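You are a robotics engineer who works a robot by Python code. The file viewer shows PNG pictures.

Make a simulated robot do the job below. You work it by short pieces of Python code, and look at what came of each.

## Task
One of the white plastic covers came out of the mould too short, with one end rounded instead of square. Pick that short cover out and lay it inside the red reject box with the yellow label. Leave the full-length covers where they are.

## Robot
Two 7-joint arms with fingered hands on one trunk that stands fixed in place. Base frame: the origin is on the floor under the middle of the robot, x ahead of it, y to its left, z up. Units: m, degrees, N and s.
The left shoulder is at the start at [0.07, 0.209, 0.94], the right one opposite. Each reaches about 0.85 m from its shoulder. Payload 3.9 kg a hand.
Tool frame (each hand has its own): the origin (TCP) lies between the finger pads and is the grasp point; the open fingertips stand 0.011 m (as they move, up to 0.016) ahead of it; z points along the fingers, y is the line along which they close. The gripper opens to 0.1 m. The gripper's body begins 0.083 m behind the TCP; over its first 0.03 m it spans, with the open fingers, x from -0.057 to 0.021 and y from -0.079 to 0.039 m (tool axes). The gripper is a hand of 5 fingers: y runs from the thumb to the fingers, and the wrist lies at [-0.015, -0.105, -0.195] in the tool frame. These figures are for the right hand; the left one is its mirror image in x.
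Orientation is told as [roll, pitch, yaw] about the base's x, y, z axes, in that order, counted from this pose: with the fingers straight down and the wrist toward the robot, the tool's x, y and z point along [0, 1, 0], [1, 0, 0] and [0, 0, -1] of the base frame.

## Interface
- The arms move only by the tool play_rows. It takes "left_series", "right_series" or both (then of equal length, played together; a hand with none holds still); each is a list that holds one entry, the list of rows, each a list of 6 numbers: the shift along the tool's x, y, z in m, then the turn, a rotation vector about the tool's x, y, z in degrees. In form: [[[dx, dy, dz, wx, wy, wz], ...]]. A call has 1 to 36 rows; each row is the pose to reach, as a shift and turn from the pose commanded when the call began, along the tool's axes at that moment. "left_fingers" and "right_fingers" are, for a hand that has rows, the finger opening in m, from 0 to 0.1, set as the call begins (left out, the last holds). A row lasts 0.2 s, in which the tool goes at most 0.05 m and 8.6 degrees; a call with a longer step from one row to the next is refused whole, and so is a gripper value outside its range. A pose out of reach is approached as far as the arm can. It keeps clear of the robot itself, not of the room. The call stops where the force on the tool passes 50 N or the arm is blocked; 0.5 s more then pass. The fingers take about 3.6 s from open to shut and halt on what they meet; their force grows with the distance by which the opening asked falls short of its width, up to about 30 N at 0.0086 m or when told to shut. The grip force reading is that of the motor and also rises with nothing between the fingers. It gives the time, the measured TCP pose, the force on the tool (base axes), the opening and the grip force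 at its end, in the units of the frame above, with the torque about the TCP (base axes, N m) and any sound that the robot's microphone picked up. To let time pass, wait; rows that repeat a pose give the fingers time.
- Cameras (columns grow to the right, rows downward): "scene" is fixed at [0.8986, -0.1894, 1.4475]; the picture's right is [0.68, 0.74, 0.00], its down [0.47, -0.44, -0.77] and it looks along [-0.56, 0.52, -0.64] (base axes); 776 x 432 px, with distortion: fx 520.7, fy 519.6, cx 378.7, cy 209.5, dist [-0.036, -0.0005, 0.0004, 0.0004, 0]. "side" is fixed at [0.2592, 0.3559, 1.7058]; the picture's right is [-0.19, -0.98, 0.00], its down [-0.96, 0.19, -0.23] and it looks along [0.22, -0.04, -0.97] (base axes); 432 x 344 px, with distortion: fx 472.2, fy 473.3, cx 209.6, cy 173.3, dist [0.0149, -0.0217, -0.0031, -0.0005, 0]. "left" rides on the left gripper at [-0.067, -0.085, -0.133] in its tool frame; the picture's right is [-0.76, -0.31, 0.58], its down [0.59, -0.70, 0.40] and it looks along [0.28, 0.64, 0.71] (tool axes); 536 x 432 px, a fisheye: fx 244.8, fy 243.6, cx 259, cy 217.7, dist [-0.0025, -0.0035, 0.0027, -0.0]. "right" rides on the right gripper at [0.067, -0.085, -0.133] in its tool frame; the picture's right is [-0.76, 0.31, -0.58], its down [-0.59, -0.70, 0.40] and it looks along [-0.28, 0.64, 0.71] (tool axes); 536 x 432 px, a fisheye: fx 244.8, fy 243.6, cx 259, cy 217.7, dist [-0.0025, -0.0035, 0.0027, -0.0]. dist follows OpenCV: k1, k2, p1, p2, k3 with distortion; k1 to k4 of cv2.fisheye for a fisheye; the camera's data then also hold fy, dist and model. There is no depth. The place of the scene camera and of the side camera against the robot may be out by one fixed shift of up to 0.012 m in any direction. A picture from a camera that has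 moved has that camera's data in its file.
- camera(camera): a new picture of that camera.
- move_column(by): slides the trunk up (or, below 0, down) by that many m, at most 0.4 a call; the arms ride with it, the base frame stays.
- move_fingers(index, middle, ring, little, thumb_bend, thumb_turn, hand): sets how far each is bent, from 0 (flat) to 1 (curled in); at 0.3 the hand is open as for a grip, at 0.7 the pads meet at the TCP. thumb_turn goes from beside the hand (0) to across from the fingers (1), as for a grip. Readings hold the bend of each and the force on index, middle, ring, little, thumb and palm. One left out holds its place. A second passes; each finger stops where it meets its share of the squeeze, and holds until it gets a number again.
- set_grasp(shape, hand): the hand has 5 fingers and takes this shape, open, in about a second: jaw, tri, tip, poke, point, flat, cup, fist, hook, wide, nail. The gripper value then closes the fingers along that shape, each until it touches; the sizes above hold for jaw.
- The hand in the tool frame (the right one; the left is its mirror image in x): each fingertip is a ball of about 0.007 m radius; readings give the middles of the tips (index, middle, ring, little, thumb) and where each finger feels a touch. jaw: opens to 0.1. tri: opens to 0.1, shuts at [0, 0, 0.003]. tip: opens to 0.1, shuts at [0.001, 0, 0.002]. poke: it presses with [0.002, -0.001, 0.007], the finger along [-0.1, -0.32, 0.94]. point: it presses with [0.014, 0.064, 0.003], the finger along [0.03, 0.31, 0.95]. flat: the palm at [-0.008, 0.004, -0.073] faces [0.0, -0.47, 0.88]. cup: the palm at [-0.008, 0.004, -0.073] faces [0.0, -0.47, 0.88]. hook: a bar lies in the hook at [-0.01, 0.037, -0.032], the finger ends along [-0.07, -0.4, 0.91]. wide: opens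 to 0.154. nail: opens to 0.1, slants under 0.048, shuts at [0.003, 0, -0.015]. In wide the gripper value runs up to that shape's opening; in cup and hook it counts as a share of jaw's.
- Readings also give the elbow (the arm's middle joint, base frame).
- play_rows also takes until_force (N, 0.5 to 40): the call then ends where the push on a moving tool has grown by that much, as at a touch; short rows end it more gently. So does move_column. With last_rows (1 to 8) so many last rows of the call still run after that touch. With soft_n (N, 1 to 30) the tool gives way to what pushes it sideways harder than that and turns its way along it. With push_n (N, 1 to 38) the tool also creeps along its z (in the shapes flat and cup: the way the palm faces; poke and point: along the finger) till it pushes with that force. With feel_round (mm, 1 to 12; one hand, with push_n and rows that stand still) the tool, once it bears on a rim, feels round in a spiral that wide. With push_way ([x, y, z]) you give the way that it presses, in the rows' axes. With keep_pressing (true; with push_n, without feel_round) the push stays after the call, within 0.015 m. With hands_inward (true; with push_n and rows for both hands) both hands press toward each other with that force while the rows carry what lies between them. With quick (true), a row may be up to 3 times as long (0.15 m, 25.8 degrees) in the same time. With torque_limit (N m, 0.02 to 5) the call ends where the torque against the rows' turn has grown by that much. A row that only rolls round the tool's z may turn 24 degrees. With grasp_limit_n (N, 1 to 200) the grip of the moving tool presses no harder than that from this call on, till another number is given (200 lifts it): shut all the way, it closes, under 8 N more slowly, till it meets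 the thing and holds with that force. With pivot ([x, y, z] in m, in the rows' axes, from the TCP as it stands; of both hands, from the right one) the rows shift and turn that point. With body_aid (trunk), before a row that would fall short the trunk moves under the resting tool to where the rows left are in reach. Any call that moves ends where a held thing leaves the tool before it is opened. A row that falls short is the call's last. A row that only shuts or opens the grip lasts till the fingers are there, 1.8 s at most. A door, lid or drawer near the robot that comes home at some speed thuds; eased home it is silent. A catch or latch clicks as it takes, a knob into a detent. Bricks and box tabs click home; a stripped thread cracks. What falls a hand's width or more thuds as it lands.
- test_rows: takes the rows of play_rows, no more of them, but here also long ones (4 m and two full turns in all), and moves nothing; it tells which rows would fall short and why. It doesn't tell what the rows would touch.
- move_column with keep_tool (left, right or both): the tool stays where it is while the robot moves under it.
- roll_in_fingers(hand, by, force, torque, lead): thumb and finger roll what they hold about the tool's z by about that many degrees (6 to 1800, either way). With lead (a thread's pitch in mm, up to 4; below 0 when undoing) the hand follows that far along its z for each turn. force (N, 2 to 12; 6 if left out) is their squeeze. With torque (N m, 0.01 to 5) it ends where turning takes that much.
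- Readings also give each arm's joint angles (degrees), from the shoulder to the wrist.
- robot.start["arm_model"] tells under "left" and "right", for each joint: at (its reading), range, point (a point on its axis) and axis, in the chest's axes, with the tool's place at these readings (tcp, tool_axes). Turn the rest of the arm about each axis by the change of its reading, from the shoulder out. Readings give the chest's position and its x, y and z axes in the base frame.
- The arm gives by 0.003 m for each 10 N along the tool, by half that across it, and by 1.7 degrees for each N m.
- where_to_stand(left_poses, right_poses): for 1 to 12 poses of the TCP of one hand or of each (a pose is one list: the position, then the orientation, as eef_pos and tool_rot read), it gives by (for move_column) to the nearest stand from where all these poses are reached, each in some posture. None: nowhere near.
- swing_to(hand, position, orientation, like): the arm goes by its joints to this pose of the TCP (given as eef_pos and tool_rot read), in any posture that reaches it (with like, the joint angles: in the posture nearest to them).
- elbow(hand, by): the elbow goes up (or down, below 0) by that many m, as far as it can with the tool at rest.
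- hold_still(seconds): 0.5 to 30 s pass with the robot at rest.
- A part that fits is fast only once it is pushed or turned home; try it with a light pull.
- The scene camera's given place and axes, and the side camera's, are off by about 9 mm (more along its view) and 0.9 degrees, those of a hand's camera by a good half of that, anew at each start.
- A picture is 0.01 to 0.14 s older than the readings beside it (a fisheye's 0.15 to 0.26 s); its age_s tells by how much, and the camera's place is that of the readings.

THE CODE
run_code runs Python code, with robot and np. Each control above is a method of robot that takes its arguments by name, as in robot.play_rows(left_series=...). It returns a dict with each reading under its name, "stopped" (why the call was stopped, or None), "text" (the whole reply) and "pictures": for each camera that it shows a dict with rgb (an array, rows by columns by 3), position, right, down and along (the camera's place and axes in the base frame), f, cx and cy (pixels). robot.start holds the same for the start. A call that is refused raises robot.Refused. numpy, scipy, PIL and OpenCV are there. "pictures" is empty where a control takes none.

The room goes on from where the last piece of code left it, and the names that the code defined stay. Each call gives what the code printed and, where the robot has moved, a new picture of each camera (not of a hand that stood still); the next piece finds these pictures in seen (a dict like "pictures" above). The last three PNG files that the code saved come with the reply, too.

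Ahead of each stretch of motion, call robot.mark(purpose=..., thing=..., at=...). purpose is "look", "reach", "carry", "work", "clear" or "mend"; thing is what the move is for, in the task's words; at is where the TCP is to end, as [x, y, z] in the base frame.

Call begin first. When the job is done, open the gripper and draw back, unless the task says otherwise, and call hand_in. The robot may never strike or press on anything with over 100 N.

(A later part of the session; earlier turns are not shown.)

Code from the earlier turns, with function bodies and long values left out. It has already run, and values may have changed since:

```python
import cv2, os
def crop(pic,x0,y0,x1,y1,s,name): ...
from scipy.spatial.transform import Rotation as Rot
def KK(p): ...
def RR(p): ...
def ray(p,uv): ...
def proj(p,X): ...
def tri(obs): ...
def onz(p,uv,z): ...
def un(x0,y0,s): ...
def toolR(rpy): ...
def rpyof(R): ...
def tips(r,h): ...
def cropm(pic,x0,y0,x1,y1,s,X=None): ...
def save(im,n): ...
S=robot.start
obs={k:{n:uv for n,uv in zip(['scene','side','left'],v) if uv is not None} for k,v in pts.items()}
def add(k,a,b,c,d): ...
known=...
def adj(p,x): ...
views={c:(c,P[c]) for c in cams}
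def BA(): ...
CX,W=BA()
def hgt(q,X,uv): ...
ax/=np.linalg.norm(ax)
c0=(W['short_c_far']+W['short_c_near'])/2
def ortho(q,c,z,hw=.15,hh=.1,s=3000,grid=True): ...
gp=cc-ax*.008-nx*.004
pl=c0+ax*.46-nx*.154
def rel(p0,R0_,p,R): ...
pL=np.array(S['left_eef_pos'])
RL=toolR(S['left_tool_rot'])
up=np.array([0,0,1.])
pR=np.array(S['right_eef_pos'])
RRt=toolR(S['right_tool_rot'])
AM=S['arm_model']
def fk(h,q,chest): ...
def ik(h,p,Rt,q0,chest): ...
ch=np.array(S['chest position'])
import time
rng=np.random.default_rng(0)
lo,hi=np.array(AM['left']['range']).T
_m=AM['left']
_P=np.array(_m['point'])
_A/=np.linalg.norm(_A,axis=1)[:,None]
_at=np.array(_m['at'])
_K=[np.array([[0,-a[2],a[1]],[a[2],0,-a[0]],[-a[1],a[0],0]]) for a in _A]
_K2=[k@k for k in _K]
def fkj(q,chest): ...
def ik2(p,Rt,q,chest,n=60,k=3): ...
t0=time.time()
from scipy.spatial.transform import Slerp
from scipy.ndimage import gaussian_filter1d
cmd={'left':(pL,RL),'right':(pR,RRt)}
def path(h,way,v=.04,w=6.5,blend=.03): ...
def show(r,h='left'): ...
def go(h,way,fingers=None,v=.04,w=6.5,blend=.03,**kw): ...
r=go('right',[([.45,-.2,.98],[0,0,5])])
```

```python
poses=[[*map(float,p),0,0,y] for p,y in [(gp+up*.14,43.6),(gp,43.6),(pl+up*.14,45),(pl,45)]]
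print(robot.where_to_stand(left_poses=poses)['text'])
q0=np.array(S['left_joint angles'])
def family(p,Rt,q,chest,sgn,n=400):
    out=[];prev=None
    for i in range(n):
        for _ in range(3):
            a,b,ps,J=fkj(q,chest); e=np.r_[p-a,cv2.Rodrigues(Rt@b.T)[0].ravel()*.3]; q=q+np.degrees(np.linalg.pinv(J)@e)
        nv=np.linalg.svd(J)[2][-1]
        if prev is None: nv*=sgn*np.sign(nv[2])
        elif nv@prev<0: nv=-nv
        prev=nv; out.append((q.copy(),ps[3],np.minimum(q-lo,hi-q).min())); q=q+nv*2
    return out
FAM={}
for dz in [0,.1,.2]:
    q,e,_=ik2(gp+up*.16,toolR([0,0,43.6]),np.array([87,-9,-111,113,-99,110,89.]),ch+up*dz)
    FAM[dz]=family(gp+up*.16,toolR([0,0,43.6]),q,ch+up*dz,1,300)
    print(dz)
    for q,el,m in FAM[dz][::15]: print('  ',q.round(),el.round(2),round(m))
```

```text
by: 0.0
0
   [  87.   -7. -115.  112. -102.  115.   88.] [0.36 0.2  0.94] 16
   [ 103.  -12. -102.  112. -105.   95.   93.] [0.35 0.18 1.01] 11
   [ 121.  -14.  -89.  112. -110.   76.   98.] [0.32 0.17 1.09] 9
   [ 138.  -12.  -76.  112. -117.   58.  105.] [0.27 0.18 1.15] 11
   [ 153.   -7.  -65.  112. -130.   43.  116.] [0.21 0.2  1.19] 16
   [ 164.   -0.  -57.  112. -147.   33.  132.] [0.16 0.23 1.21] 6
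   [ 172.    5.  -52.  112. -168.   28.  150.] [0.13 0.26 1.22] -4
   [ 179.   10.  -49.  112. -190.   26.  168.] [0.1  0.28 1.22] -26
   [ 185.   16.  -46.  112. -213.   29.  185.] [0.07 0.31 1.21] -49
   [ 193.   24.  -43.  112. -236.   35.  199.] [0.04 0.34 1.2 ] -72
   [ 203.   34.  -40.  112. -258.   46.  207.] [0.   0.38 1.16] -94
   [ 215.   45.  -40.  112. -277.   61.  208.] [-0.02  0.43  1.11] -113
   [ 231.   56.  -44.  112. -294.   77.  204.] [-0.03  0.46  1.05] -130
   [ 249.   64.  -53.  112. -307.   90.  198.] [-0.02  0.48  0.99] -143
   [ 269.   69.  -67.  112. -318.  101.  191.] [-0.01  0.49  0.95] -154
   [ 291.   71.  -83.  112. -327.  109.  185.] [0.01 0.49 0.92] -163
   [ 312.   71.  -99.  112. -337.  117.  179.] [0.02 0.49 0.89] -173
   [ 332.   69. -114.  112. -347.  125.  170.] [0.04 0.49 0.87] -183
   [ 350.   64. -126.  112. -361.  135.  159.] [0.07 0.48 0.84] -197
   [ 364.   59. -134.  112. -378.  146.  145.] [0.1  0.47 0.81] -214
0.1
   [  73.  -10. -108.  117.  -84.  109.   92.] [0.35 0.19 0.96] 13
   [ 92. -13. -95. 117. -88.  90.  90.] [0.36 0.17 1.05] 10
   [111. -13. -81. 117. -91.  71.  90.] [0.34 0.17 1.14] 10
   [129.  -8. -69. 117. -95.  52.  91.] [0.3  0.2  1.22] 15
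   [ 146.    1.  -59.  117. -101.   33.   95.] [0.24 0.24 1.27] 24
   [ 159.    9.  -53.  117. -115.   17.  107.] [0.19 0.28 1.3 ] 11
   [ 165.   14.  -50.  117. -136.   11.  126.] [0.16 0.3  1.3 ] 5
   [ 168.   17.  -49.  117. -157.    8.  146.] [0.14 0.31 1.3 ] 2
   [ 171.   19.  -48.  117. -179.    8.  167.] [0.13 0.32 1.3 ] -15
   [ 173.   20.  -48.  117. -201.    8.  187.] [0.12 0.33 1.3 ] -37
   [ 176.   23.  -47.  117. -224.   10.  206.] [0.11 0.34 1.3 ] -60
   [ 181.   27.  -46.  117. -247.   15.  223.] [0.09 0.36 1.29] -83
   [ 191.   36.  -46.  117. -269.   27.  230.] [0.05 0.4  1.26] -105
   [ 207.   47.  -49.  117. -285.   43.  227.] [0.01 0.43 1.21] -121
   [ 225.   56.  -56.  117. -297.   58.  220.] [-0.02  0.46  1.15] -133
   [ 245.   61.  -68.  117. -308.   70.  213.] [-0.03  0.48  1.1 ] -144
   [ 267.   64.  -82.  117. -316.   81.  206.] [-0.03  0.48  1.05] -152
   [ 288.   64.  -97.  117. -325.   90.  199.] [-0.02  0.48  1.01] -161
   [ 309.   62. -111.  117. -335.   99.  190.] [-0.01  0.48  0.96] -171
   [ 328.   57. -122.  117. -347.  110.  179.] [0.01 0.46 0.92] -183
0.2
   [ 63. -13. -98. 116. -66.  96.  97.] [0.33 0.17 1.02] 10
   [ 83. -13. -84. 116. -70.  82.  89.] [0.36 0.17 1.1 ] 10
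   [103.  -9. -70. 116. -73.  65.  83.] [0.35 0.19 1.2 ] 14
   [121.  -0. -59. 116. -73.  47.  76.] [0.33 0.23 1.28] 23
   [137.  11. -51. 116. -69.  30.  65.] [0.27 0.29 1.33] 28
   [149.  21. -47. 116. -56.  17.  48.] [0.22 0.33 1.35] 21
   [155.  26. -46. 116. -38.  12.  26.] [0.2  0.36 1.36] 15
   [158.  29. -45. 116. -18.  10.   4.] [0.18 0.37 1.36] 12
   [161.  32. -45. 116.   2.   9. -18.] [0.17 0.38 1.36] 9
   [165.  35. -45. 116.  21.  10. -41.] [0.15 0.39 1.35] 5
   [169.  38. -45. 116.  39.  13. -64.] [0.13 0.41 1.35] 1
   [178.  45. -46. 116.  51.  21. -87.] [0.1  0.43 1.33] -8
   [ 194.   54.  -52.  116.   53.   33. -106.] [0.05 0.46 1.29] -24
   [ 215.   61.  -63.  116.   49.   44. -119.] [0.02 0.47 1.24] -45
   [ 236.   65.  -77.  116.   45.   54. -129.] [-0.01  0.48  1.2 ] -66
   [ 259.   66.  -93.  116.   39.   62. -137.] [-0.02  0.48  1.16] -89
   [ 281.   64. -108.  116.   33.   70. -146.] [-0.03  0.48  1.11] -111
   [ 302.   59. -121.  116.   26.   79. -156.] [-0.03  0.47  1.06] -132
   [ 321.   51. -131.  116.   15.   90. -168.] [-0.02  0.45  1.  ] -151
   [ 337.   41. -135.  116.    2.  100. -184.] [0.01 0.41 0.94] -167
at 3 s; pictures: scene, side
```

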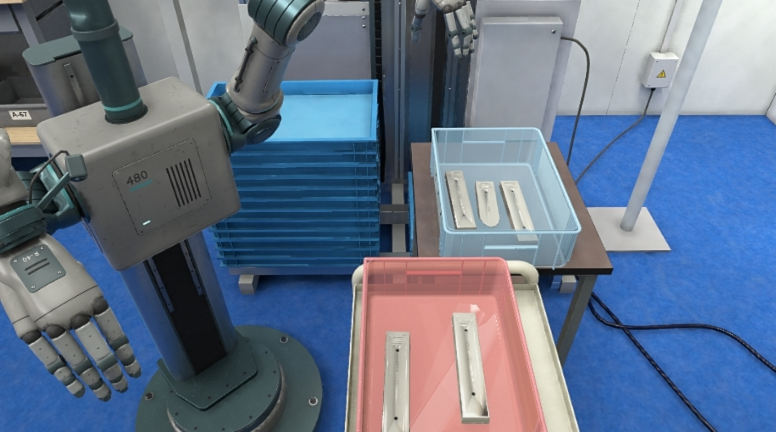

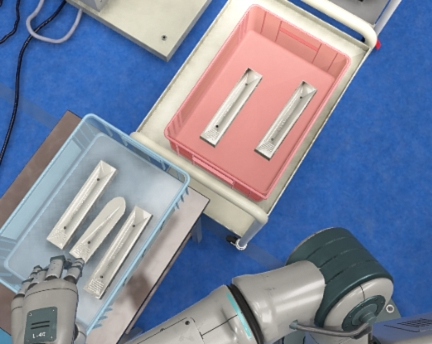

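```python
def sim(qs,dz,yg=43.6,yp=45,h=.17):
    c=ch+up*dz
    q,e,ps=ik2(gp+up*h,toolR([0,0,yg]),np.array(qs,float),c,k=0)
    print('dz',dz,'pre',q.round(),round(e,4),ps[3].round(2))
    tr=np.array([fkj(q0+(q-q0)*t,c)[0] for t in np.linspace(0,1,7)]); print('   swing',tr.round(2).tolist())
    qq=q
    for k in [0,2]:
        q=qq; way=[(gp+up*h,yg),(gp,yg),(gp+up*.13,yg),(pl+up*.14,yp),(pl,yp),(pl+up*.15,yp)]
        for (a,ya),(b,yb) in zip(way,way[1:]):
            mg=99;em=0;st=0
            for t in np.linspace(0,1,20)[1:]:
                qn,e,ps=ik2(a+(b-a)*t,toolR([0,0,ya+(yb-ya)*t]),q,c,n=7,k=k); st=max(st,np.abs(qn-q).max()); q=qn
                mg=min(mg,np.minimum(q-lo,hi-q).min()); em=max(em,e)
            print('   ',k,q.round(),round(em,3),round(mg),round(st),ps[3].round(2))
sim([31,124,124,117,59,44,-124],0)
sim([41,121,118,117,-99,-50,77],0)
sim([140,14,-50,116,-66,27,62],.2)
sim([140,40,-35,116,-10,20,0],.24)
sim([129,54,-1,53,107,130,-37],0,-136.4,-135)
sim([129,50,-7,53,26,-128,-127],0,-136.4,-135)
```

```text
dz 0 pre [  33.  137.  141.  111.   86.   60. -153.] 0.0 [-0.02  0.42  1.12]
   swing [[0.26, 0.53, 1.04], [0.42, 0.53, 0.76], [0.45, 0.5, 0.58], [0.38, 0.53, 0.48], [0.29, 0.56, 0.48], [0.3, 0.61, 0.63], [0.39, 0.57, 0.89]]
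    0 [  28.  126.  125.  117.   60.   42. -122.] 0.0 7 2 [0.02 0.46 1.08]
    0 [  32.  136.  137.  114.   83.   55. -147.] 0.0 10 2 [-0.01  0.43  1.11]
    0 [  81.   40.  117.  100.  -18.  152. -157.] 0.0 0 16 [0.31 0.37 0.92]
    0 [  57.   39.  123.  102.  -22.  135. -143.] 0.0 13 1 [0.28 0.37 0.82]
    0 [  82.   40.  116.   99.  -18.  153. -159.] 0.0 11 1 [0.31 0.37 0.92]
    2 [  34.  123.  122.  117.   58.   46. -126.] 0.0 7 2 [0.01 0.46 1.06]
    2 [  41.  129.  135.  114.   73.   64. -149.] 0.0 12 1 [-0.02  0.45  1.08]
    2 [  84.   41.  112.  100.  -11.  148. -152.] 0.0 0 11 [0.31 0.38 0.93]
    2 [  66.   42.  112.  102.  -10.  129. -133.] 0.0 17 1 [0.29 0.38 0.86]
    2 [  91.   42.  106.   99.   -2.  143. -146.] 0.0 21 1 [0.3  0.38 0.95]
dz 0 pre [ 42. 129. 140. 111. -66. -71.  64.] 0.0 [-0.02  0.44  1.08]
   swing [[0.26, 0.53, 1.04], [0.3, 0.51, 0.71], [0.3, 0.33, 0.5], [0.37, 0.22, 0.46], [0.45, 0.3, 0.52], [0.45, 0.48, 0.66], [0.39, 0.57, 0.89]]
    0 [ 40. 122. 119. 117. -99. -49.  78.] 0.0 8 2 [-0.    0.47  1.05]
    0 [ 42. 129. 135. 114. -73. -65.  66.] 0.0 12 2 [-0.02  0.45  1.08]
    0 [  77.   38.  121.  100.  -69. -157.  152.] 0.0 0 11 [0.31 0.37 0.9 ]
    0 [  57.   39.  123.  102. -101. -135.  138.] 0.0 7 2 [0.28 0.37 0.82]
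    0 [  79.   38.  121.   99.  -67. -159.  154.] 0.0 5 2 [0.31 0.37 0.91]
    2 [ 46. 120. 115. 117. -99. -53.  77.] 0.0 8 2 [-0.01  0.47  1.03]
    2 [ 53. 123. 130. 114. -75. -73.  68.] 0.0 17 1 [-0.03  0.46  1.04]
    2 [  82.   40.  115.  100.  -71. -150.  149.] 0.0 0 9 [0.31 0.38 0.92]
    2 [  69.   43.  108.  102.  -96. -127.  140.] 0.0 15 2 [0.29 0.39 0.87]
    2 [  90.   42.  106.   99.  -69. -143.  146.] 0.0 21 1 [0.3  0.38 0.95]
dz 0.2 pre [143.  13. -50. 116. -69.  25.  64.] 0.0 [0.25 0.3  1.35]
   swing [[0.26, 0.53, 1.24], [0.29, 0.57, 1.18], [0.33, 0.59, 1.12], [0.37, 0.6, 1.07], [0.39, 0.61, 1.01], [0.4, 0.6, 0.95], [0.39, 0.57, 0.89]]
    0 [107.  18. -39. 102. -42.  41.  47.] 0.0 28 2 [0.33 0.32 1.2 ]
    0 [133.  14. -48. 114. -60.  31.  57.] 0.0 30 2 [0.28 0.3  1.31]
    0 [132. -15.   3.  99. 106.  30. -69.] 0.0 0 79 [0.3  0.14 1.31]
    0 [107. -22.  -8.  85.  99.  23. -48.] 0.0 1 1 [0.34 0.1  1.19]
    0 [134. -14.   4. 100. 107.  31. -71.] 0.0 1 2 [0.29 0.14 1.31]
    2 [107.  18. -39. 102. -42.  41.  47.] 0.0 28 2 [0.33 0.32 1.2 ]
    2 [134.  15. -48. 114. -60.  30.  56.] 0.0 30 2 [0.28 0.3  1.32]
    2 [132. -13.   4.  99. 104.  31. -68.] 0.0 0 79 [0.3  0.14 1.31]
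    2 [107. -13.   1.  85.  83.  33. -47.] 0.0 9 2 [0.35 0.14 1.2 ]
    2 [132.  -2.  12. 100.  89.  43. -68.] 0.0 11 1 [0.3  0.19 1.31]
dz 0.24 pre [154.  33. -43. 114. -15.  14.  -2.] 0.0 [0.19 0.38 1.38]
   swing [[0.26, 0.53, 1.28], [0.31, 0.59, 1.22], [0.36, 0.64, 1.18], [0.39, 0.68, 1.12], [0.4, 0.7, 1.05], [0.39, 0.66, 0.97], [0.39, 0.57, 0.89]]
    0 [118.  50. -20.  96. -17.  29.  -8.] 0.0 17 2 [0.24 0.44 1.24]
    0 [147.  38. -40. 112. -15.  19.  -3.] 0.0 23 2 [0.21 0.4  1.35]
    0 [125. -18.   0.  96. 104.  27. -62.] 0.0 0 33 [0.31 0.12 1.32]
    0 [ 99. -22. -11.  78.  97.  24. -45.] 0.0 1 1 [0.34 0.11 1.19]
    0 [127. -17.   1.  97. 105.  28. -64.] 0.0 1 2 [0.31 0.12 1.32]
    2 [118.  49. -20.  96. -17.  30.  -7.] 0.0 17 2 [0.24 0.43 1.24]
    2 [147.  37. -40. 112. -17.  19.  -2.] 0.0 23 2 [0.21 0.4  1.35]
    2 [125. -16.   1.  96. 102.  28. -61.] 0.0 0 33 [0.31 0.13 1.32]
    2 [100. -13.  -0.  78.  82.  33. -46.] 0.0 6 1 [0.35 0.14 1.2 ]
    2 [126.  -4.  10.  97.  85.  41. -62.] 0.0 10 2 [0.32 0.18 1.33]
dz 0 pre [137.  30. -41.  44. 112. 164. -81.] 0.0335 [0.23 0.39 1.1 ]
   swing [[0.26, 0.53, 1.04], [0.43, 0.55, 1.14], [0.47, 0.54, 1.29], [0.36, 0.57, 1.36], [0.24, 0.65, 1.26], [0.25, 0.67, 1.04], [0.4, 0.57, 0.91]]
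    0 [126.  42. -21.  53. 131. 125. -44.] 0.019 0 15 [0.25 0.41 1.04]
    0 [136.  36. -31.  48. 113. 154. -67.] 0.0 10 3 [0.25 0.39 1.09]
    0 [120.   2.  -7.  38. 154. 142. -14.] 0.0 10 6 [0.34 0.22 1.06]
    0 [109.   4.  -1.  43. 164. 117.  -2.] 0.0 0 2 [0.35 0.23 1.01]
    0 [120.   4.  -2.  37. 148. 143. -13.] 0.0 0 2 [0.33 0.23 1.06]
    2 [126.  42. -21.  53. 131. 125. -44.] 0.019 0 15 [0.25 0.41 1.04]
    2 [136.  36. -30.  48. 112. 154. -67.] 0.0 10 3 [0.24 0.39 1.09]
    2 [120.   4.  -1.  38. 150. 140. -11.] 0.0 13 7 [0.33 0.23 1.06]
    2 [108.  10.  13.  43. 151. 115.   4.] 0.0 11 2 [0.35 0.25 1.  ]
    2 [119.  10.  18.  37. 133. 140.  -4.] 0.0 14 2 [0.33 0.25 1.05]
dz 0 pre [ 139.   32.  -35.   45.   75. -164. -110.] 0.0185 [0.22 0.4  1.1 ]
   swing [[0.26, 0.53, 1.04], [0.34, 0.7, 1.05], [0.38, 0.82, 1.12], [0.34, 0.84, 1.09], [0.32, 0.77, 0.97], [0.36, 0.65, 0.9], [0.4, 0.57, 0.9]]
    0 [ 121.   35.  -33.   53.   54. -126. -143.] 0.019 0 9 [0.28 0.39 1.04]
    0 [ 135.   34.  -34.   48.   67. -154. -118.] 0.0 10 3 [0.25 0.38 1.09]
    0 [ 120.    3.   -5.   38.   82. -141.  -82.] 0.0 14 6 [0.34 0.22 1.06]
    0 [ 108.   -1.  -13.   43.   76. -120. -106.] 0.0 22 2 [0.35 0.21 1.  ]
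    0 [ 120.    3.   -3.   37.   83. -144.  -79.] 0.0 20 2 [0.33 0.23 1.06]
    2 [ 121.   35.  -33.   53.   53. -126. -143.] 0.019 0 9 [0.28 0.39 1.04]
    2 [ 135.   34.  -33.   48.   66. -154. -118.] 0.0 10 3 [0.25 0.39 1.09]
    2 [ 120.    3.   -3.   38.   80. -141.  -82.] 0.0 14 6 [0.33 0.23 1.06]
    2 [ 109.    1.   -9.   43.   71. -119. -105.] 0.0 24 2 [0.35 0.22 1.  ]
    2 [ 120.    5.    2.   37.   77. -142.  -79.] 0.0 22 2 [0.33 0.23 1.06]
at 3 s; pictures: none, as the robot has not moved
```

```python
t0=time.time()
def tst(way,dz=0):
    p0,R_=cmd['left']
    rows=[rel(p0,R_,np.array(p)-up*dz,toolR(y)) for p,y in way]
    return robot.test_rows(left_series=[rows])['text'].split('\n')[0]
for dz in [.2,.245]:
  for out in [0,.08]:
    for ym in [0,44,75]:
        mid=(gp+pl)/2+up*.14+np.array([.9,.44,0])*out
        way=[(gp+up*.14,[0,0,43.6]),(gp,[0,0,43.6]),(gp+up*.125,[0,0,43.6]),(mid,[0,0,ym]),(pl+up*.13,[0,0,45]),(pl,[0,0,45]),(pl+up*.13,[0,0,45])]
        print(dz,out,ym,tst(way,dz)[:130])
print(time.time()-t0)
```

```text
0.2 0 0 left hand would fall short: row 5 (row 5: the arm would meet the robot's body; short by 0.114 m and 25.0 degrees; another posture 
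0.2 0 44 left hand would fall short: row 5 (row 5: the arm would meet the robot's body; short by 0.192 m and 1.0 degrees; another posture o
0.2 0 75 every row is in reach
0.2 0.08 0 left hand would fall short: row 5 (row 5: the arm would meet the robot's body; short by 0.105 m and 21.0 degrees; another posture 
0.2 0.08 44 every row is in reach
0.2 0.08 75 left hand would fall short: row 4, 5, 6, 7 (row 4: the arm would meet the robot's body; short by 0.064 m and 9.0 degrees; another 
0.245 0 0 left hand would fall short: row 5 (row 5: the arm would meet the robot's body; short by 0.102 m and 21.0 degrees; another posture 
0.245 0 44 left hand would fall short: row 5 (row 5: the arm would meet the robot's body; short by 0.188 m and 1.0 degrees; another posture o
0.245 0 75 every row is in reach
0.245 0.08 0 left hand would fall short: row 5 (row 5: the arm would meet the robot's body; short by 0.095 m and 19.0 degrees; another posture 
0.245 0.08 44 left hand would fall short: row 5 (row 5: the arm would meet the robot's body; short by 0.143 m and 1.0 degrees; another posture o
0.245 0.08 75 every row is in reach
4.792387247085571
at 3 s; pictures: scene, side
```

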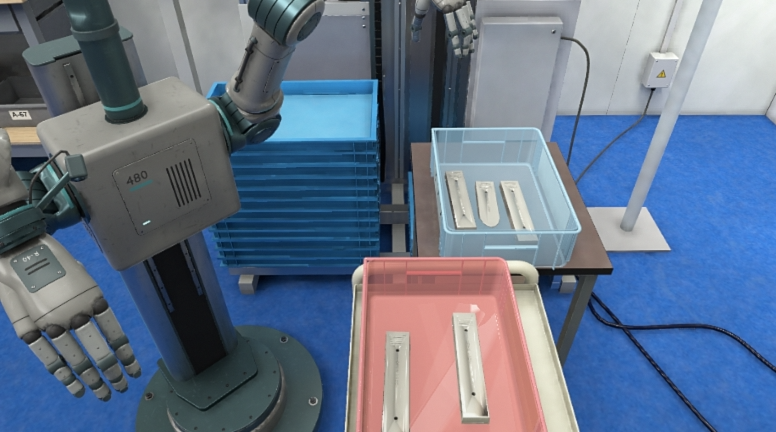

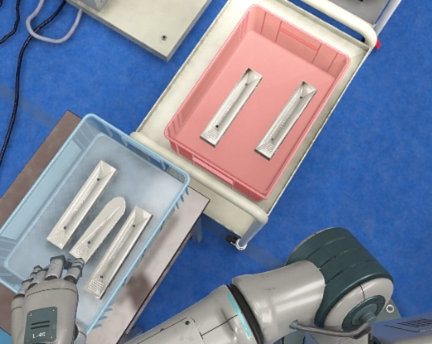

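```python
robot.mark(purpose='reach',thing='short cover',at=[float(x) for x in gp])
r=robot.move_column(by=.22,keep_tool='left'); show(r)
r=robot.set_grasp(shape='tri',hand='left'); show(r)
q0=np.array(r['left_joint angles']); c=np.array(r['chest position'])
for qs in [[125,3,-57,115,-68,42,70],[137,20,-45,114,-50,25,40],[150,33,-42,114,-20,15,5]]:
    q,e,ps=ik2(gp+up*.155,toolR([0,0,43.6]),np.array(qs,float),c,k=0)
    print(q.round(),e,ps[3]); print(np.array([fkj(q0+(q-q0)*t,c)[0] for t in np.linspace(0,1,7)]).round(3).tolist())
```

```text
stopped None
eef_pos [0.2562, 0.5334, 1.0368]
tool_rot [0.0, -0.1, 0.0]
ft_force [-0.9, -0.1, 0.1]
ft_torque [0.0, -0.01, 0.01]
finger_gap 0.0996
finger_force 0.0
finger forces [0.0, 0.0, 0.0, 0.0, 0.0, 0.0]
fingertips [[-0.0063, 0.0546, -0.0002], [0.011, 0.0568, 0.0035], [0.0275, 0.0582, 0.0005], [0.0431, 0.0539, -0.0207], [0.0004, -0.0581, 0.0033]]
joint angles [126.9, 4.3, -91.7, 122.1, -127.2, 111.7, 17.1]
elbow [0.2977, 0.2624, 1.3306]
[-0.0006, 0.0002, 1.1604]
stopped None
eef_pos [0.2561, 0.5333, 1.0387]
tool_rot [0.0, -0.1, 0.0]
ft_force [0.0, -0.4, -1.1]
ft_torque [0.01, 0.0, 0.01]
finger_gap 0.0996
finger_force 0.0
finger forces [0.1, 0.0, 0.1, 0.1, 0.0, 0.0]
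fingertips [[-0.0087, 0.0556, -0.0005], [0.0092, 0.0572, 0.0039], [0.0252, -0.0144, -0.0342], [0.0351, -0.0127, -0.0395], [0.0004, -0.0581, 0.0033]]
joint angles [126.9, 4.3, -91.8, 122.1, -127.3, 111.7, 17.2]
elbow [0.2977, 0.2624, 1.3306]
[-0.0005, 0.0002, 1.1602]
[123.   5. -54. 114. -67.  42.  70.] 1.6653345369377348e-16 [0.3194 0.256  1.2989]
[[0.256, 0.534, 1.039], [0.279, 0.548, 1.01], [0.304, 0.56, 0.981], [0.33, 0.569, 0.954], [0.354, 0.573, 0.928], [0.376, 0.573, 0.902], [0.394, 0.567, 0.876]]
[143.  22. -46. 114. -52.  21.  44.] 2.0014830212433605e-16 [0.2427 0.3345 1.3554]
[[0.256, 0.534, 1.039], [0.276, 0.559, 1.003], [0.301, 0.58, 0.971], [0.327, 0.594, 0.943], [0.351, 0.599, 0.918], [0.374, 0.591, 0.895], [0.394, 0.567, 0.876]]
[154.  31. -43. 114. -20.  13.   5.] 3.188872858294072e-16 [0.1929 0.3763 1.3618]
[[0.256, 0.534, 1.039], [0.283, 0.577, 1.007], [0.31, 0.614, 0.981], [0.331, 0.639, 0.956], [0.348, 0.644, 0.929], [0.366, 0.622, 0.899], [0.394, 0.567, 0.876]]
at 7 s; pictures: scene, right, side
```

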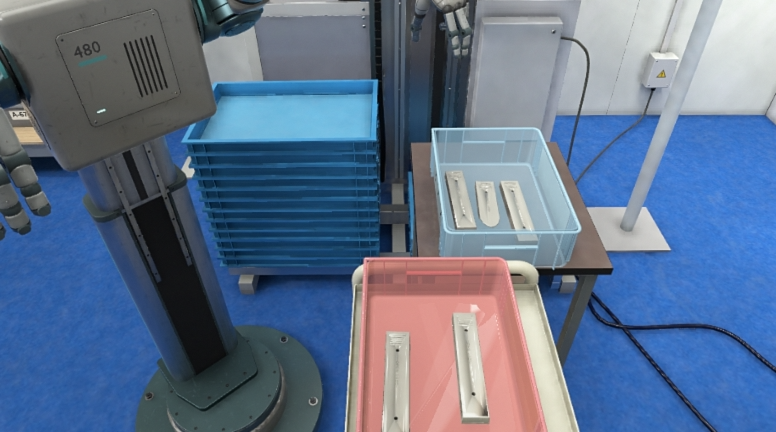

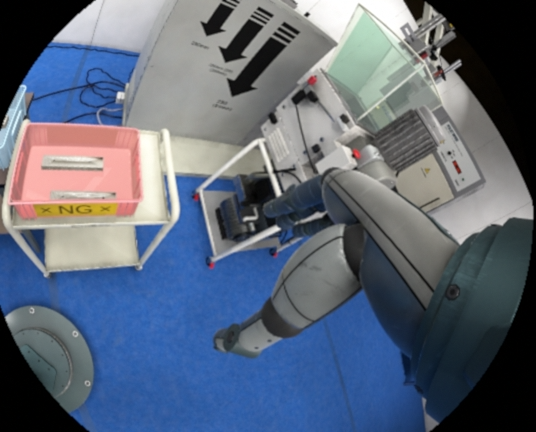

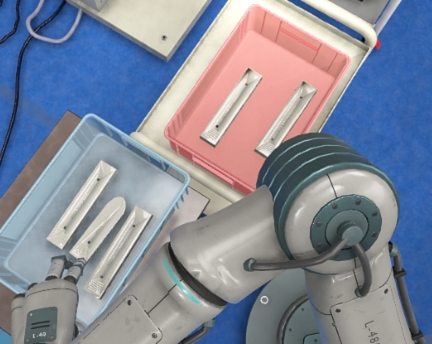

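```python
cmd['left']=(np.array(r['left_eef_pos']),toolR(r['left_tool_rot']))
for out in [0,.04,.08,.11]:
    for ym in [44,60,75]:
        mid=(gp+pl)/2+up*.14+np.array([.9,.44,0])*out
        way=[(gp+up*.14,[0,0,43.6]),(gp,[0,0,43.6]),(gp+up*.125,[0,0,43.6]),(mid,[0,0,ym]),(pl+up*.13,[0,0,45]),(pl,[0,0,45]),(pl+up*.13,[0,0,45])]
        print(out,ym,tst(way)[:130])
```

```text
0 44 left hand would fall short: row 5 (row 5: the arm would meet the robot's body; short by 0.19 m and 1.0 degrees; another posture of
0 60 left hand would fall short: row 4 (row 4: the arm would meet the robot's body; short by 0.005 m and 0.0 degrees; another posture o
0 75 every row is in reach
0.04 44 left hand would fall short: row 5 (row 5: the arm would meet the robot's body; short by 0.15 m and 1.0 degrees; another posture of
0.04 60 every row is in reach
0.04 75 every row is in reach
0.08 44 every row is in reach
0.08 60 every row is in reach
0.08 75 every row is in reach
0.11 44 every row is in reach
0.11 60 every row is in reach
0.11 75 every row is in reach
at 7 s; pictures: scene, side
```

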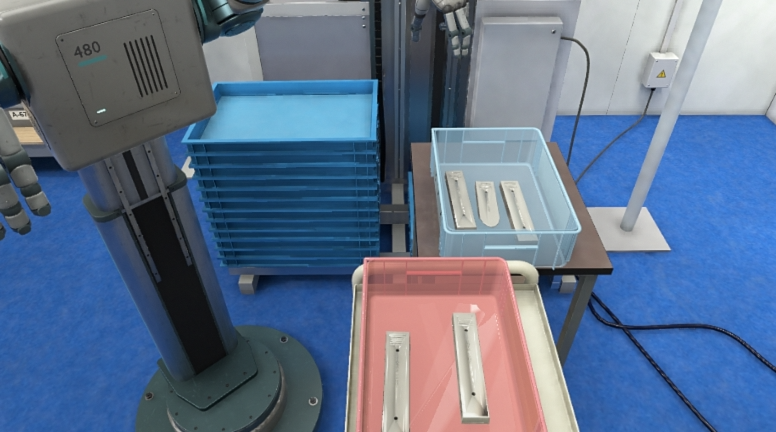

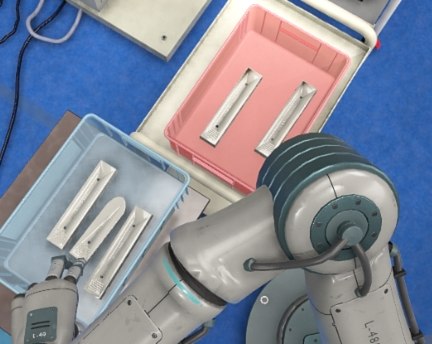

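```python
robot.mark(purpose='reach',thing='short cover',at=[float(x) for x in gp])
r=go('left',[(gp+up*.15,[0,0,43.6]),(gp+up*.045,[0,0,43.6])],fingers=.047,v=.035,w=5.5); show(r)
N={n:robot.camera(camera=n)['pictures'][n] for n in ['left','scene','side']}
NQ={n:adj(N[n],CX[n]) for n in N}
X=np.r_[tips(r,'left')[[0,1,4]],[W[k] for k in ['short_h','short_c_far','short_c_near','short_tip','far_h1','far_h2','near_h1','near_h2','far_c3','far_c4','near_c3','near_c4']]]
save(cropm(NQ['left'],130,60,480,432,3,X),'a.png')
save(cropm(NQ['scene'],430,120,550,250,8,X),'b.png')
```

```text
stopped None
eef_pos [0.3937, 0.5652, 0.7662]
tool_rot [-0.2, 0.2, 43.3]
ft_force [0.2, -0.3, -0.1]
ft_torque [0.01, -0.01, 0.01]
finger_gap 0.0462
finger_force 0.1
finger forces [0.0, 0.0, 0.1, 0.1, 0.1, 0.0]
fingertips [[-0.0077, 0.0299, 0.0039], [0.0083, 0.0313, 0.0039], [0.0247, -0.0169, -0.0411], [0.0341, -0.0161, -0.0487], [0.0, -0.0319, 0.0027]]
joint angles [77.1, -8.5, -67.2, 105.1, -49.8, 66.0, 84.8]
elbow [0.3486, 0.1915, 1.082]
[0.0004, 0.0003, 1.1605]
at 11 s; pictures: scene, left, side, a.png, b.png
```

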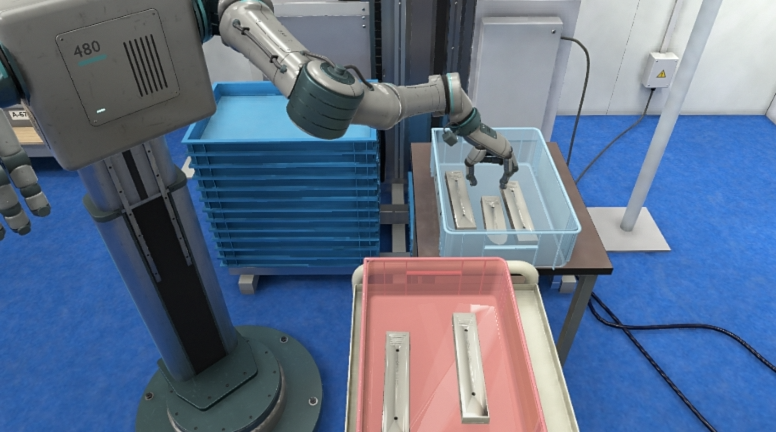

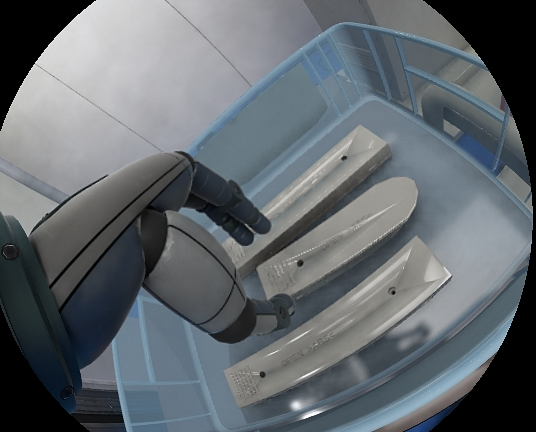

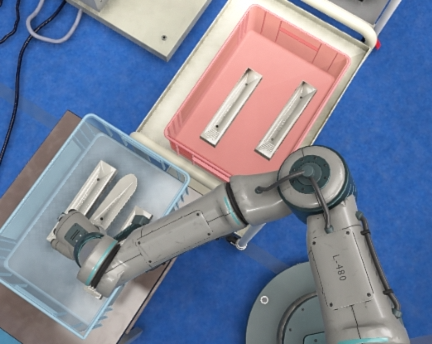

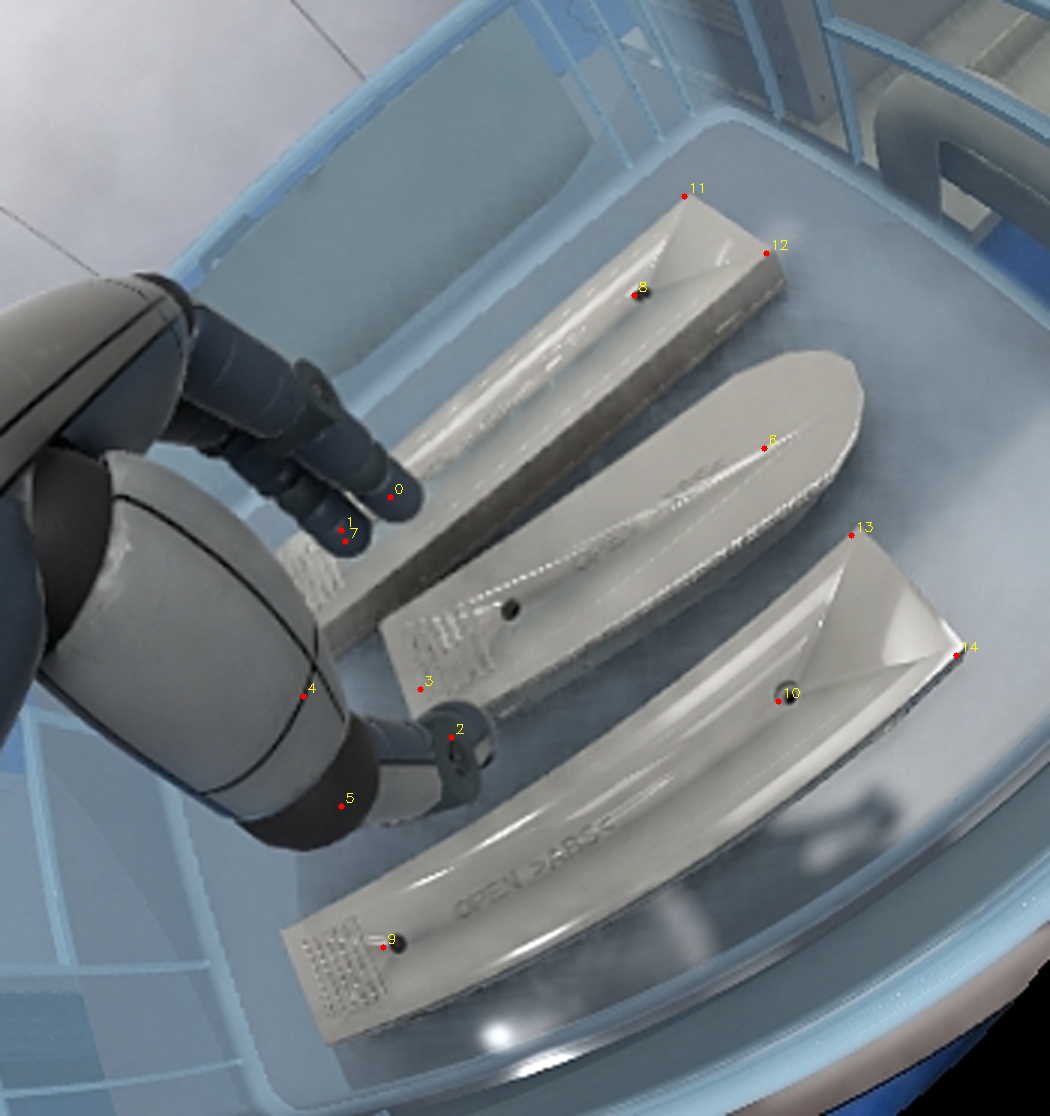

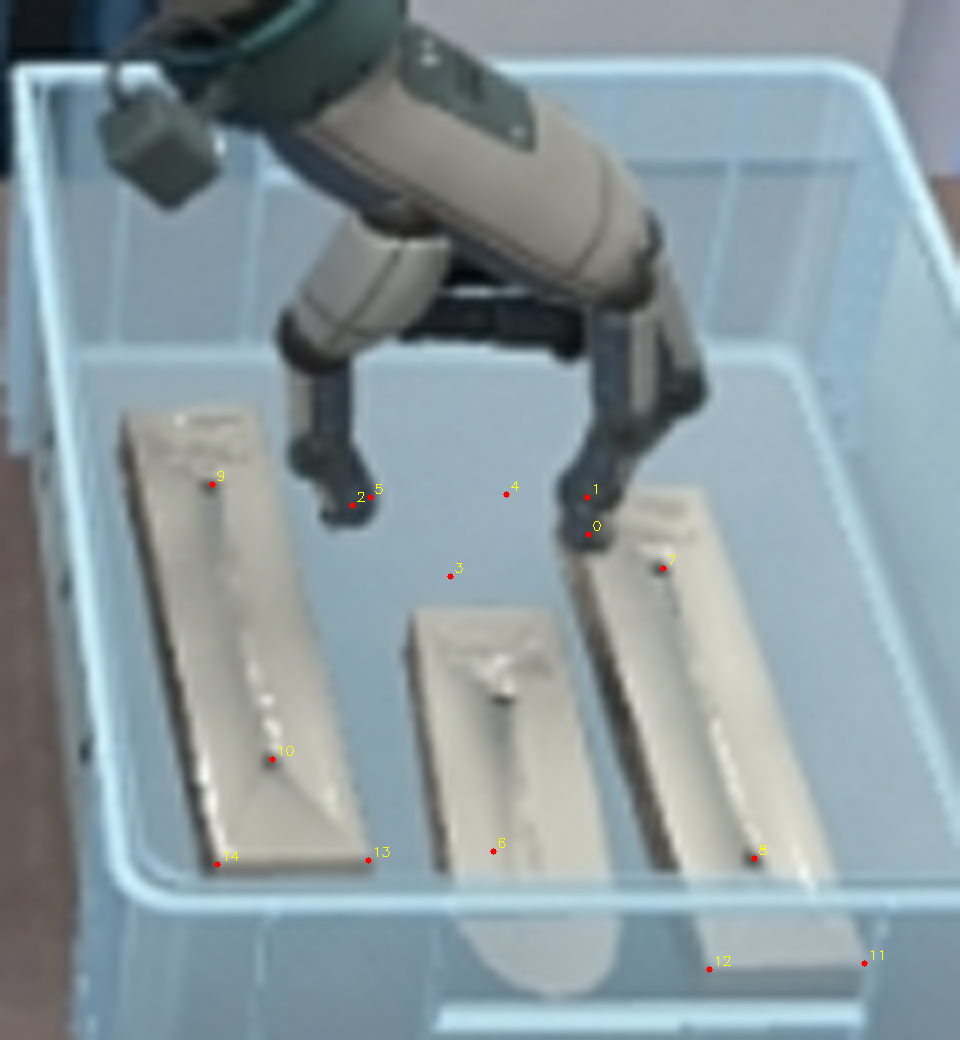

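```python
print(r['text'][-300:])
L1=un(130,60,3);S1=un(430,120,8)
views['left1']=('left',N['left']);views['scene1']=('scene',N['scene'])
for k,uv in {'near_h1':L1(398,943),'near_h2':L1(787,692),'far_h2':L1(642,293),'far_c3':L1(691,194),'far_c4':L1(774,251),'near_c3':L1(860,528),'near_c4':L1(965,648),'near_c2':L1(281,930),'near_c1':L1(331,1044)}.items(): obs[k]['left1']=uv
obs['s2_h']={'left1':L1(511,609),'scene1':S1(503,696)}
obs['s2_c_far']={'left1':L1(381,622),'scene1':S1(555,608)}
T1=tips(r,'left')
known+= [('scene1',T1[0],S1(586,531),.7),('scene1',T1[4],S1(350,506),.7),('left1',T1[0],L1(397,496),1.5),('left1',T1[1],L1(346,532),1.5)]
CX,W=BA()
N={n:robot.camera(camera=n)['pictures'][n] for n in ['left','scene','side']}
NQ={n:adj(N[n],CX[n]) for n in N}
cc2=c0+ax*.12
for n,f in [('side','a.png'),('left','b.png'),('scene','c.png')]: save(ortho(NQ[n],cc2,W['near_c3'][2]),f)
```

```text
, 67.4, 63.9, 121.1, 70.4, 98.4, -163.3]
right_elbow: [0.1397, -0.4643, 1.2761]
left joints allow a turn about the tool's z of: [300.0, -40.0]
trunk travel left (down, up): [-0.802, 0.038]
chest position: [0.0004, 0.0003, 1.1605]
chest axes: [[1.0, 0.0, 0.0], [0.0, 1.0, 0.0001], [0.0, -0.0001, 1.0]]
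rms 0.6429479979875063 3.7968706838051958
scene [-0.0121  0.0013  0.0033] [-0.5121 -0.4846  0.6843]
side [-0.0006  0.0074  0.0033] [ 0.0236  0.1599 -0.3096]
left [-0.0035  0.0027  0.007 ] [-0.1637  0.2033 -0.1467]
right [ 0.0007 -0.001  -0.0068] [ 0.0164  0.4022 -0.1889]
near_h1 [0.3069 0.567  0.7194] [0.0006 0.0008 0.0012]
near_h2 [0.3973 0.4872 0.7212] [0.0006 0.0008 0.0013]
short_h [0.3802 0.5829 0.7203] [0.0007 0.0009 0.0013]
far_h1 [0.4192 0.6279 0.7208] [0.0007 0.001  0.0014]
far_h2 [0.5074 0.546  0.7215] [0.0008 0.0009 0.0013]
short_c_far [0.3668 0.6258 0.7189] [0.0009 0.0013 0.002 ]
short_c_near [0.3391 0.5992 0.7169] [0.0011 0.0017 0.002 ]
short_tip [0.4589 0.5014 0.7204] [0.002  0.0023 0.0034]
near_c1 [0.2645 0.5773 0.717 ] [0.0013 0.0014 0.0021]
near_c2 [0.2902 0.6071 0.7184] [0.0009 0.0013 0.0016]
near_c3 [0.4384 0.4762 0.7196] [0.0008 0.0008 0.0018]
near_c4 [0.4127 0.4469 0.7197] [0.0008 0.0008 0.0017]
far_c1 [0.3773 0.6397 0.7186] [0.001  0.0014 0.002 ]
far_c2 [0.4034 0.6675 0.7196] [0.001  0.0015 0.002 ]
far_c3 [0.5486 0.5343 0.7205] [0.0011 0.0011 0.0015]
far_c4 [0.5227 0.5055 0.7196] [0.001  0.001  0.0016]
rim_near_r [0.458  0.3586 0.7989] [0.0018 0.0016 0.0025]
rim_far_r [0.6233 0.5319 0.7979] [0.0019 0.0022 0.0028]
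rim_near_l [0.201  0.5972 0.797 ] [0.002  0.0026 0.0035]
rim_far_l [0.3702 0.769  0.7987] [0.0032 0.0078 0.0051]
rn_h1 [0.5316 0.1605 0.7029] [0.0013 0.0009 0.0018]
rn_h2 [0.6153 0.0754 0.7021] [0.0017 0.0012 0.0021]
rf_h1 [0.5834 0.2744 0.7033] [0.0012 0.001  0.0017]
rf_h2 [0.6691 0.1909 0.7018] [0.0016 0.0012 0.002 ]
rn_c1 [0.4921 0.1746 0.7016] [0.0015 0.0015 0.0021]
rn_c2 [0.5179 0.2017 0.701 ] [0.0014 0.0011 0.002 ]
rn_c3 [0.652  0.062  0.7049] [0.0029 0.0019 0.0039]
rn_c4 [0.6263 0.0354 0.7032] [0.003  0.0026 0.0045]
rf_c1 [0.5423 0.288  0.7   ] [0.0013 0.0012 0.0022]
rf_c2 [0.5701 0.3149 0.7018] [0.0014 0.0013 0.0023]
rf_c3 [0.7094 0.1778 0.7017] [0.0019 0.0014 0.0024]
rf_c4 [0.6821 0.1501 0.7006] [0.0018 0.0014 0.0024]
red_nl [0.3942 0.2137 0.7808] [0.0016 0.0016 0.0029]
red_fl [0.563  0.3888 0.78  ] [0.0019 0.0019 0.0028]
red_fr [0.819  0.1498 0.7751] [0.0069 0.0039 0.0084]
red_nr [ 0.6507 -0.0229  0.7806] [0.0051 0.0048 0.0075]
s2_h [0.4094 0.5762 0.6992] [0.0006 0.0013 0.002 ]
s2_c_far [0.3962 0.6226 0.6994] [0.0011 0.0066 0.0081]
at 11 s; pictures: a.png, b.png, c.png
```

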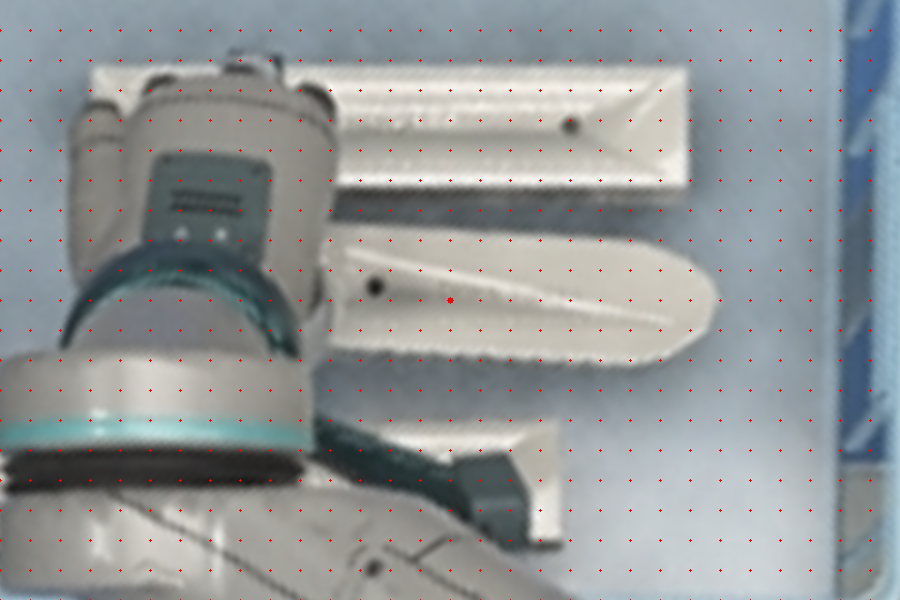

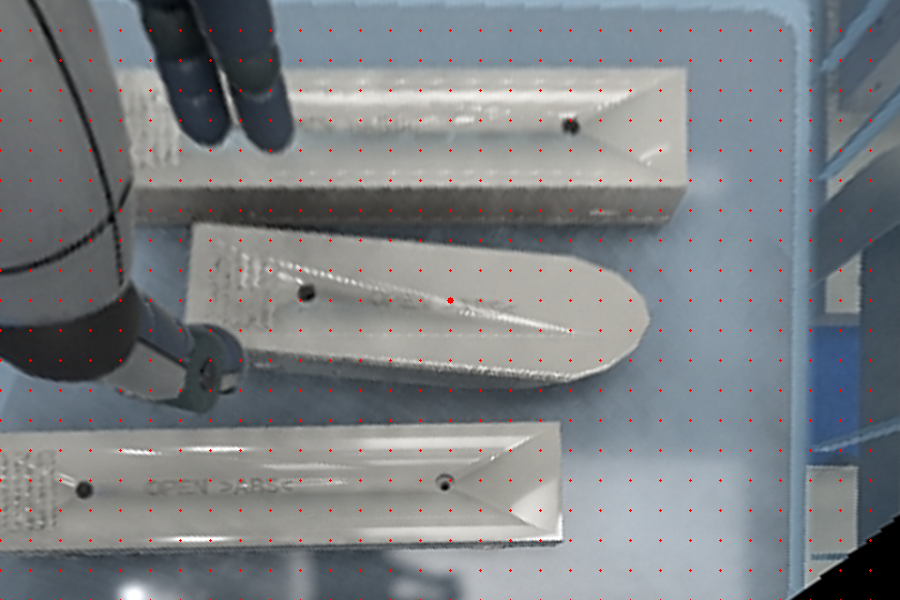

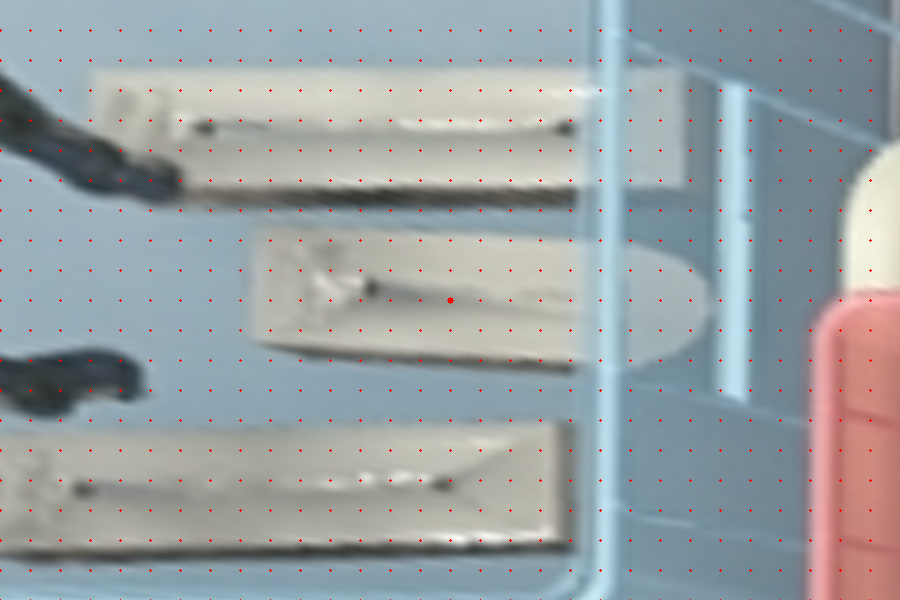

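```python
print({n:N[n]['age_s'] for n in N})
obs.pop('s2_h');obs.pop('s2_c_far')
import io,contextlib
with contextlib.redirect_stdout(io.StringIO()) as f: CX,W=BA()
print('\n'.join(f.getvalue().split('\n')[:22]))
r=robot.hold_still(seconds=.6); show(r)
N={n:robot.camera(camera=n)['pictures'][n] for n in ['left','scene','side']}
NQ={n:adj(N[n],CX[n]) for n in N}
for n,f in [('side','a.png'),('left','b.png'),('scene','c.png')]: save(ortho(NQ[n],cc2,W['near_c3'][2]),f)
```

```text
{'left': 0.251, 'scene': 0.079, 'side': 0.075}
rms 0.5859013211580771 2.9145470110788096
scene [-0.011   0.0008  0.0026] [-0.5522 -0.5533  0.7176]
side [-0.0008  0.0077  0.0031] [ 0.0432  0.1768 -0.3171]
left [-0.0035  0.0026  0.007 ] [-0.1728  0.2103 -0.1505]
right [ 0.0006 -0.001  -0.007 ] [ 0.0005  0.4264 -0.2098]
near_h1 [0.3069 0.567  0.7193] [0.0006 0.0008 0.0012]
near_h2 [0.3974 0.4872 0.7208] [0.0006 0.0008 0.0013]
short_h [0.3802 0.5828 0.72  ] [0.0007 0.0009 0.0013]
far_h1 [0.4192 0.6278 0.7204] [0.0007 0.001  0.0014]
far_h2 [0.5076 0.546  0.7213] [0.0008 0.0009 0.0013]
short_c_far [0.3669 0.6257 0.7186] [0.001  0.0013 0.002 ]
short_c_near [0.3391 0.5991 0.7165] [0.0011 0.0016 0.0019]
short_tip [0.459  0.5013 0.7201] [0.002  0.0023 0.0034]
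near_c1 [0.2645 0.5772 0.7169] [0.0013 0.0014 0.002 ]
near_c2 [0.2902 0.607  0.7183] [0.0009 0.0013 0.0016]
near_c3 [0.4385 0.4762 0.7193] [0.0008 0.0008 0.0018]
near_c4 [0.4128 0.4468 0.7194] [0.0008 0.0008 0.0017]
far_c1 [0.3774 0.6397 0.7182] [0.001  0.0014 0.002 ]
far_c2 [0.4035 0.6675 0.7192] [0.001  0.0014 0.0021]
far_c3 [0.5487 0.5343 0.7203] [0.0011 0.0011 0.0015]
far_c4 [0.5228 0.5055 0.7195] [0.001  0.001  0.0016]
rim_near_r [0.4581 0.3585 0.7987] [0.0018 0.0016 0.0025]
stopped None
eef_pos [0.3934, 0.5654, 0.7662]
tool_rot [-0.2, 0.2, 43.3]
ft_force [0.2, 0.3, 0.3]
ft_torque [0.03, 0.02, 0.01]
finger_gap 0.0462
finger_force 0.1
finger forces [0.1, 0.1, 0.0, 0.1, 0.1, 0.1]
fingertips [[-0.0077, 0.0299, 0.0039], [0.0083, 0.0313, 0.0039], [0.0247, -0.0169, -0.0411], [0.0341, -0.0161, -0.0487], [0.0, -0.0319, 0.0027]]
joint angles [77.1, -8.5, -67.2, 105.1, -49.8, 65.9, 84.8]
elbow [0.3486, 0.1915, 1.082]
[0.0004, 0.0004, 1.1605]
at 11 s; pictures: scene, side, a.png, b.png, c.png
```

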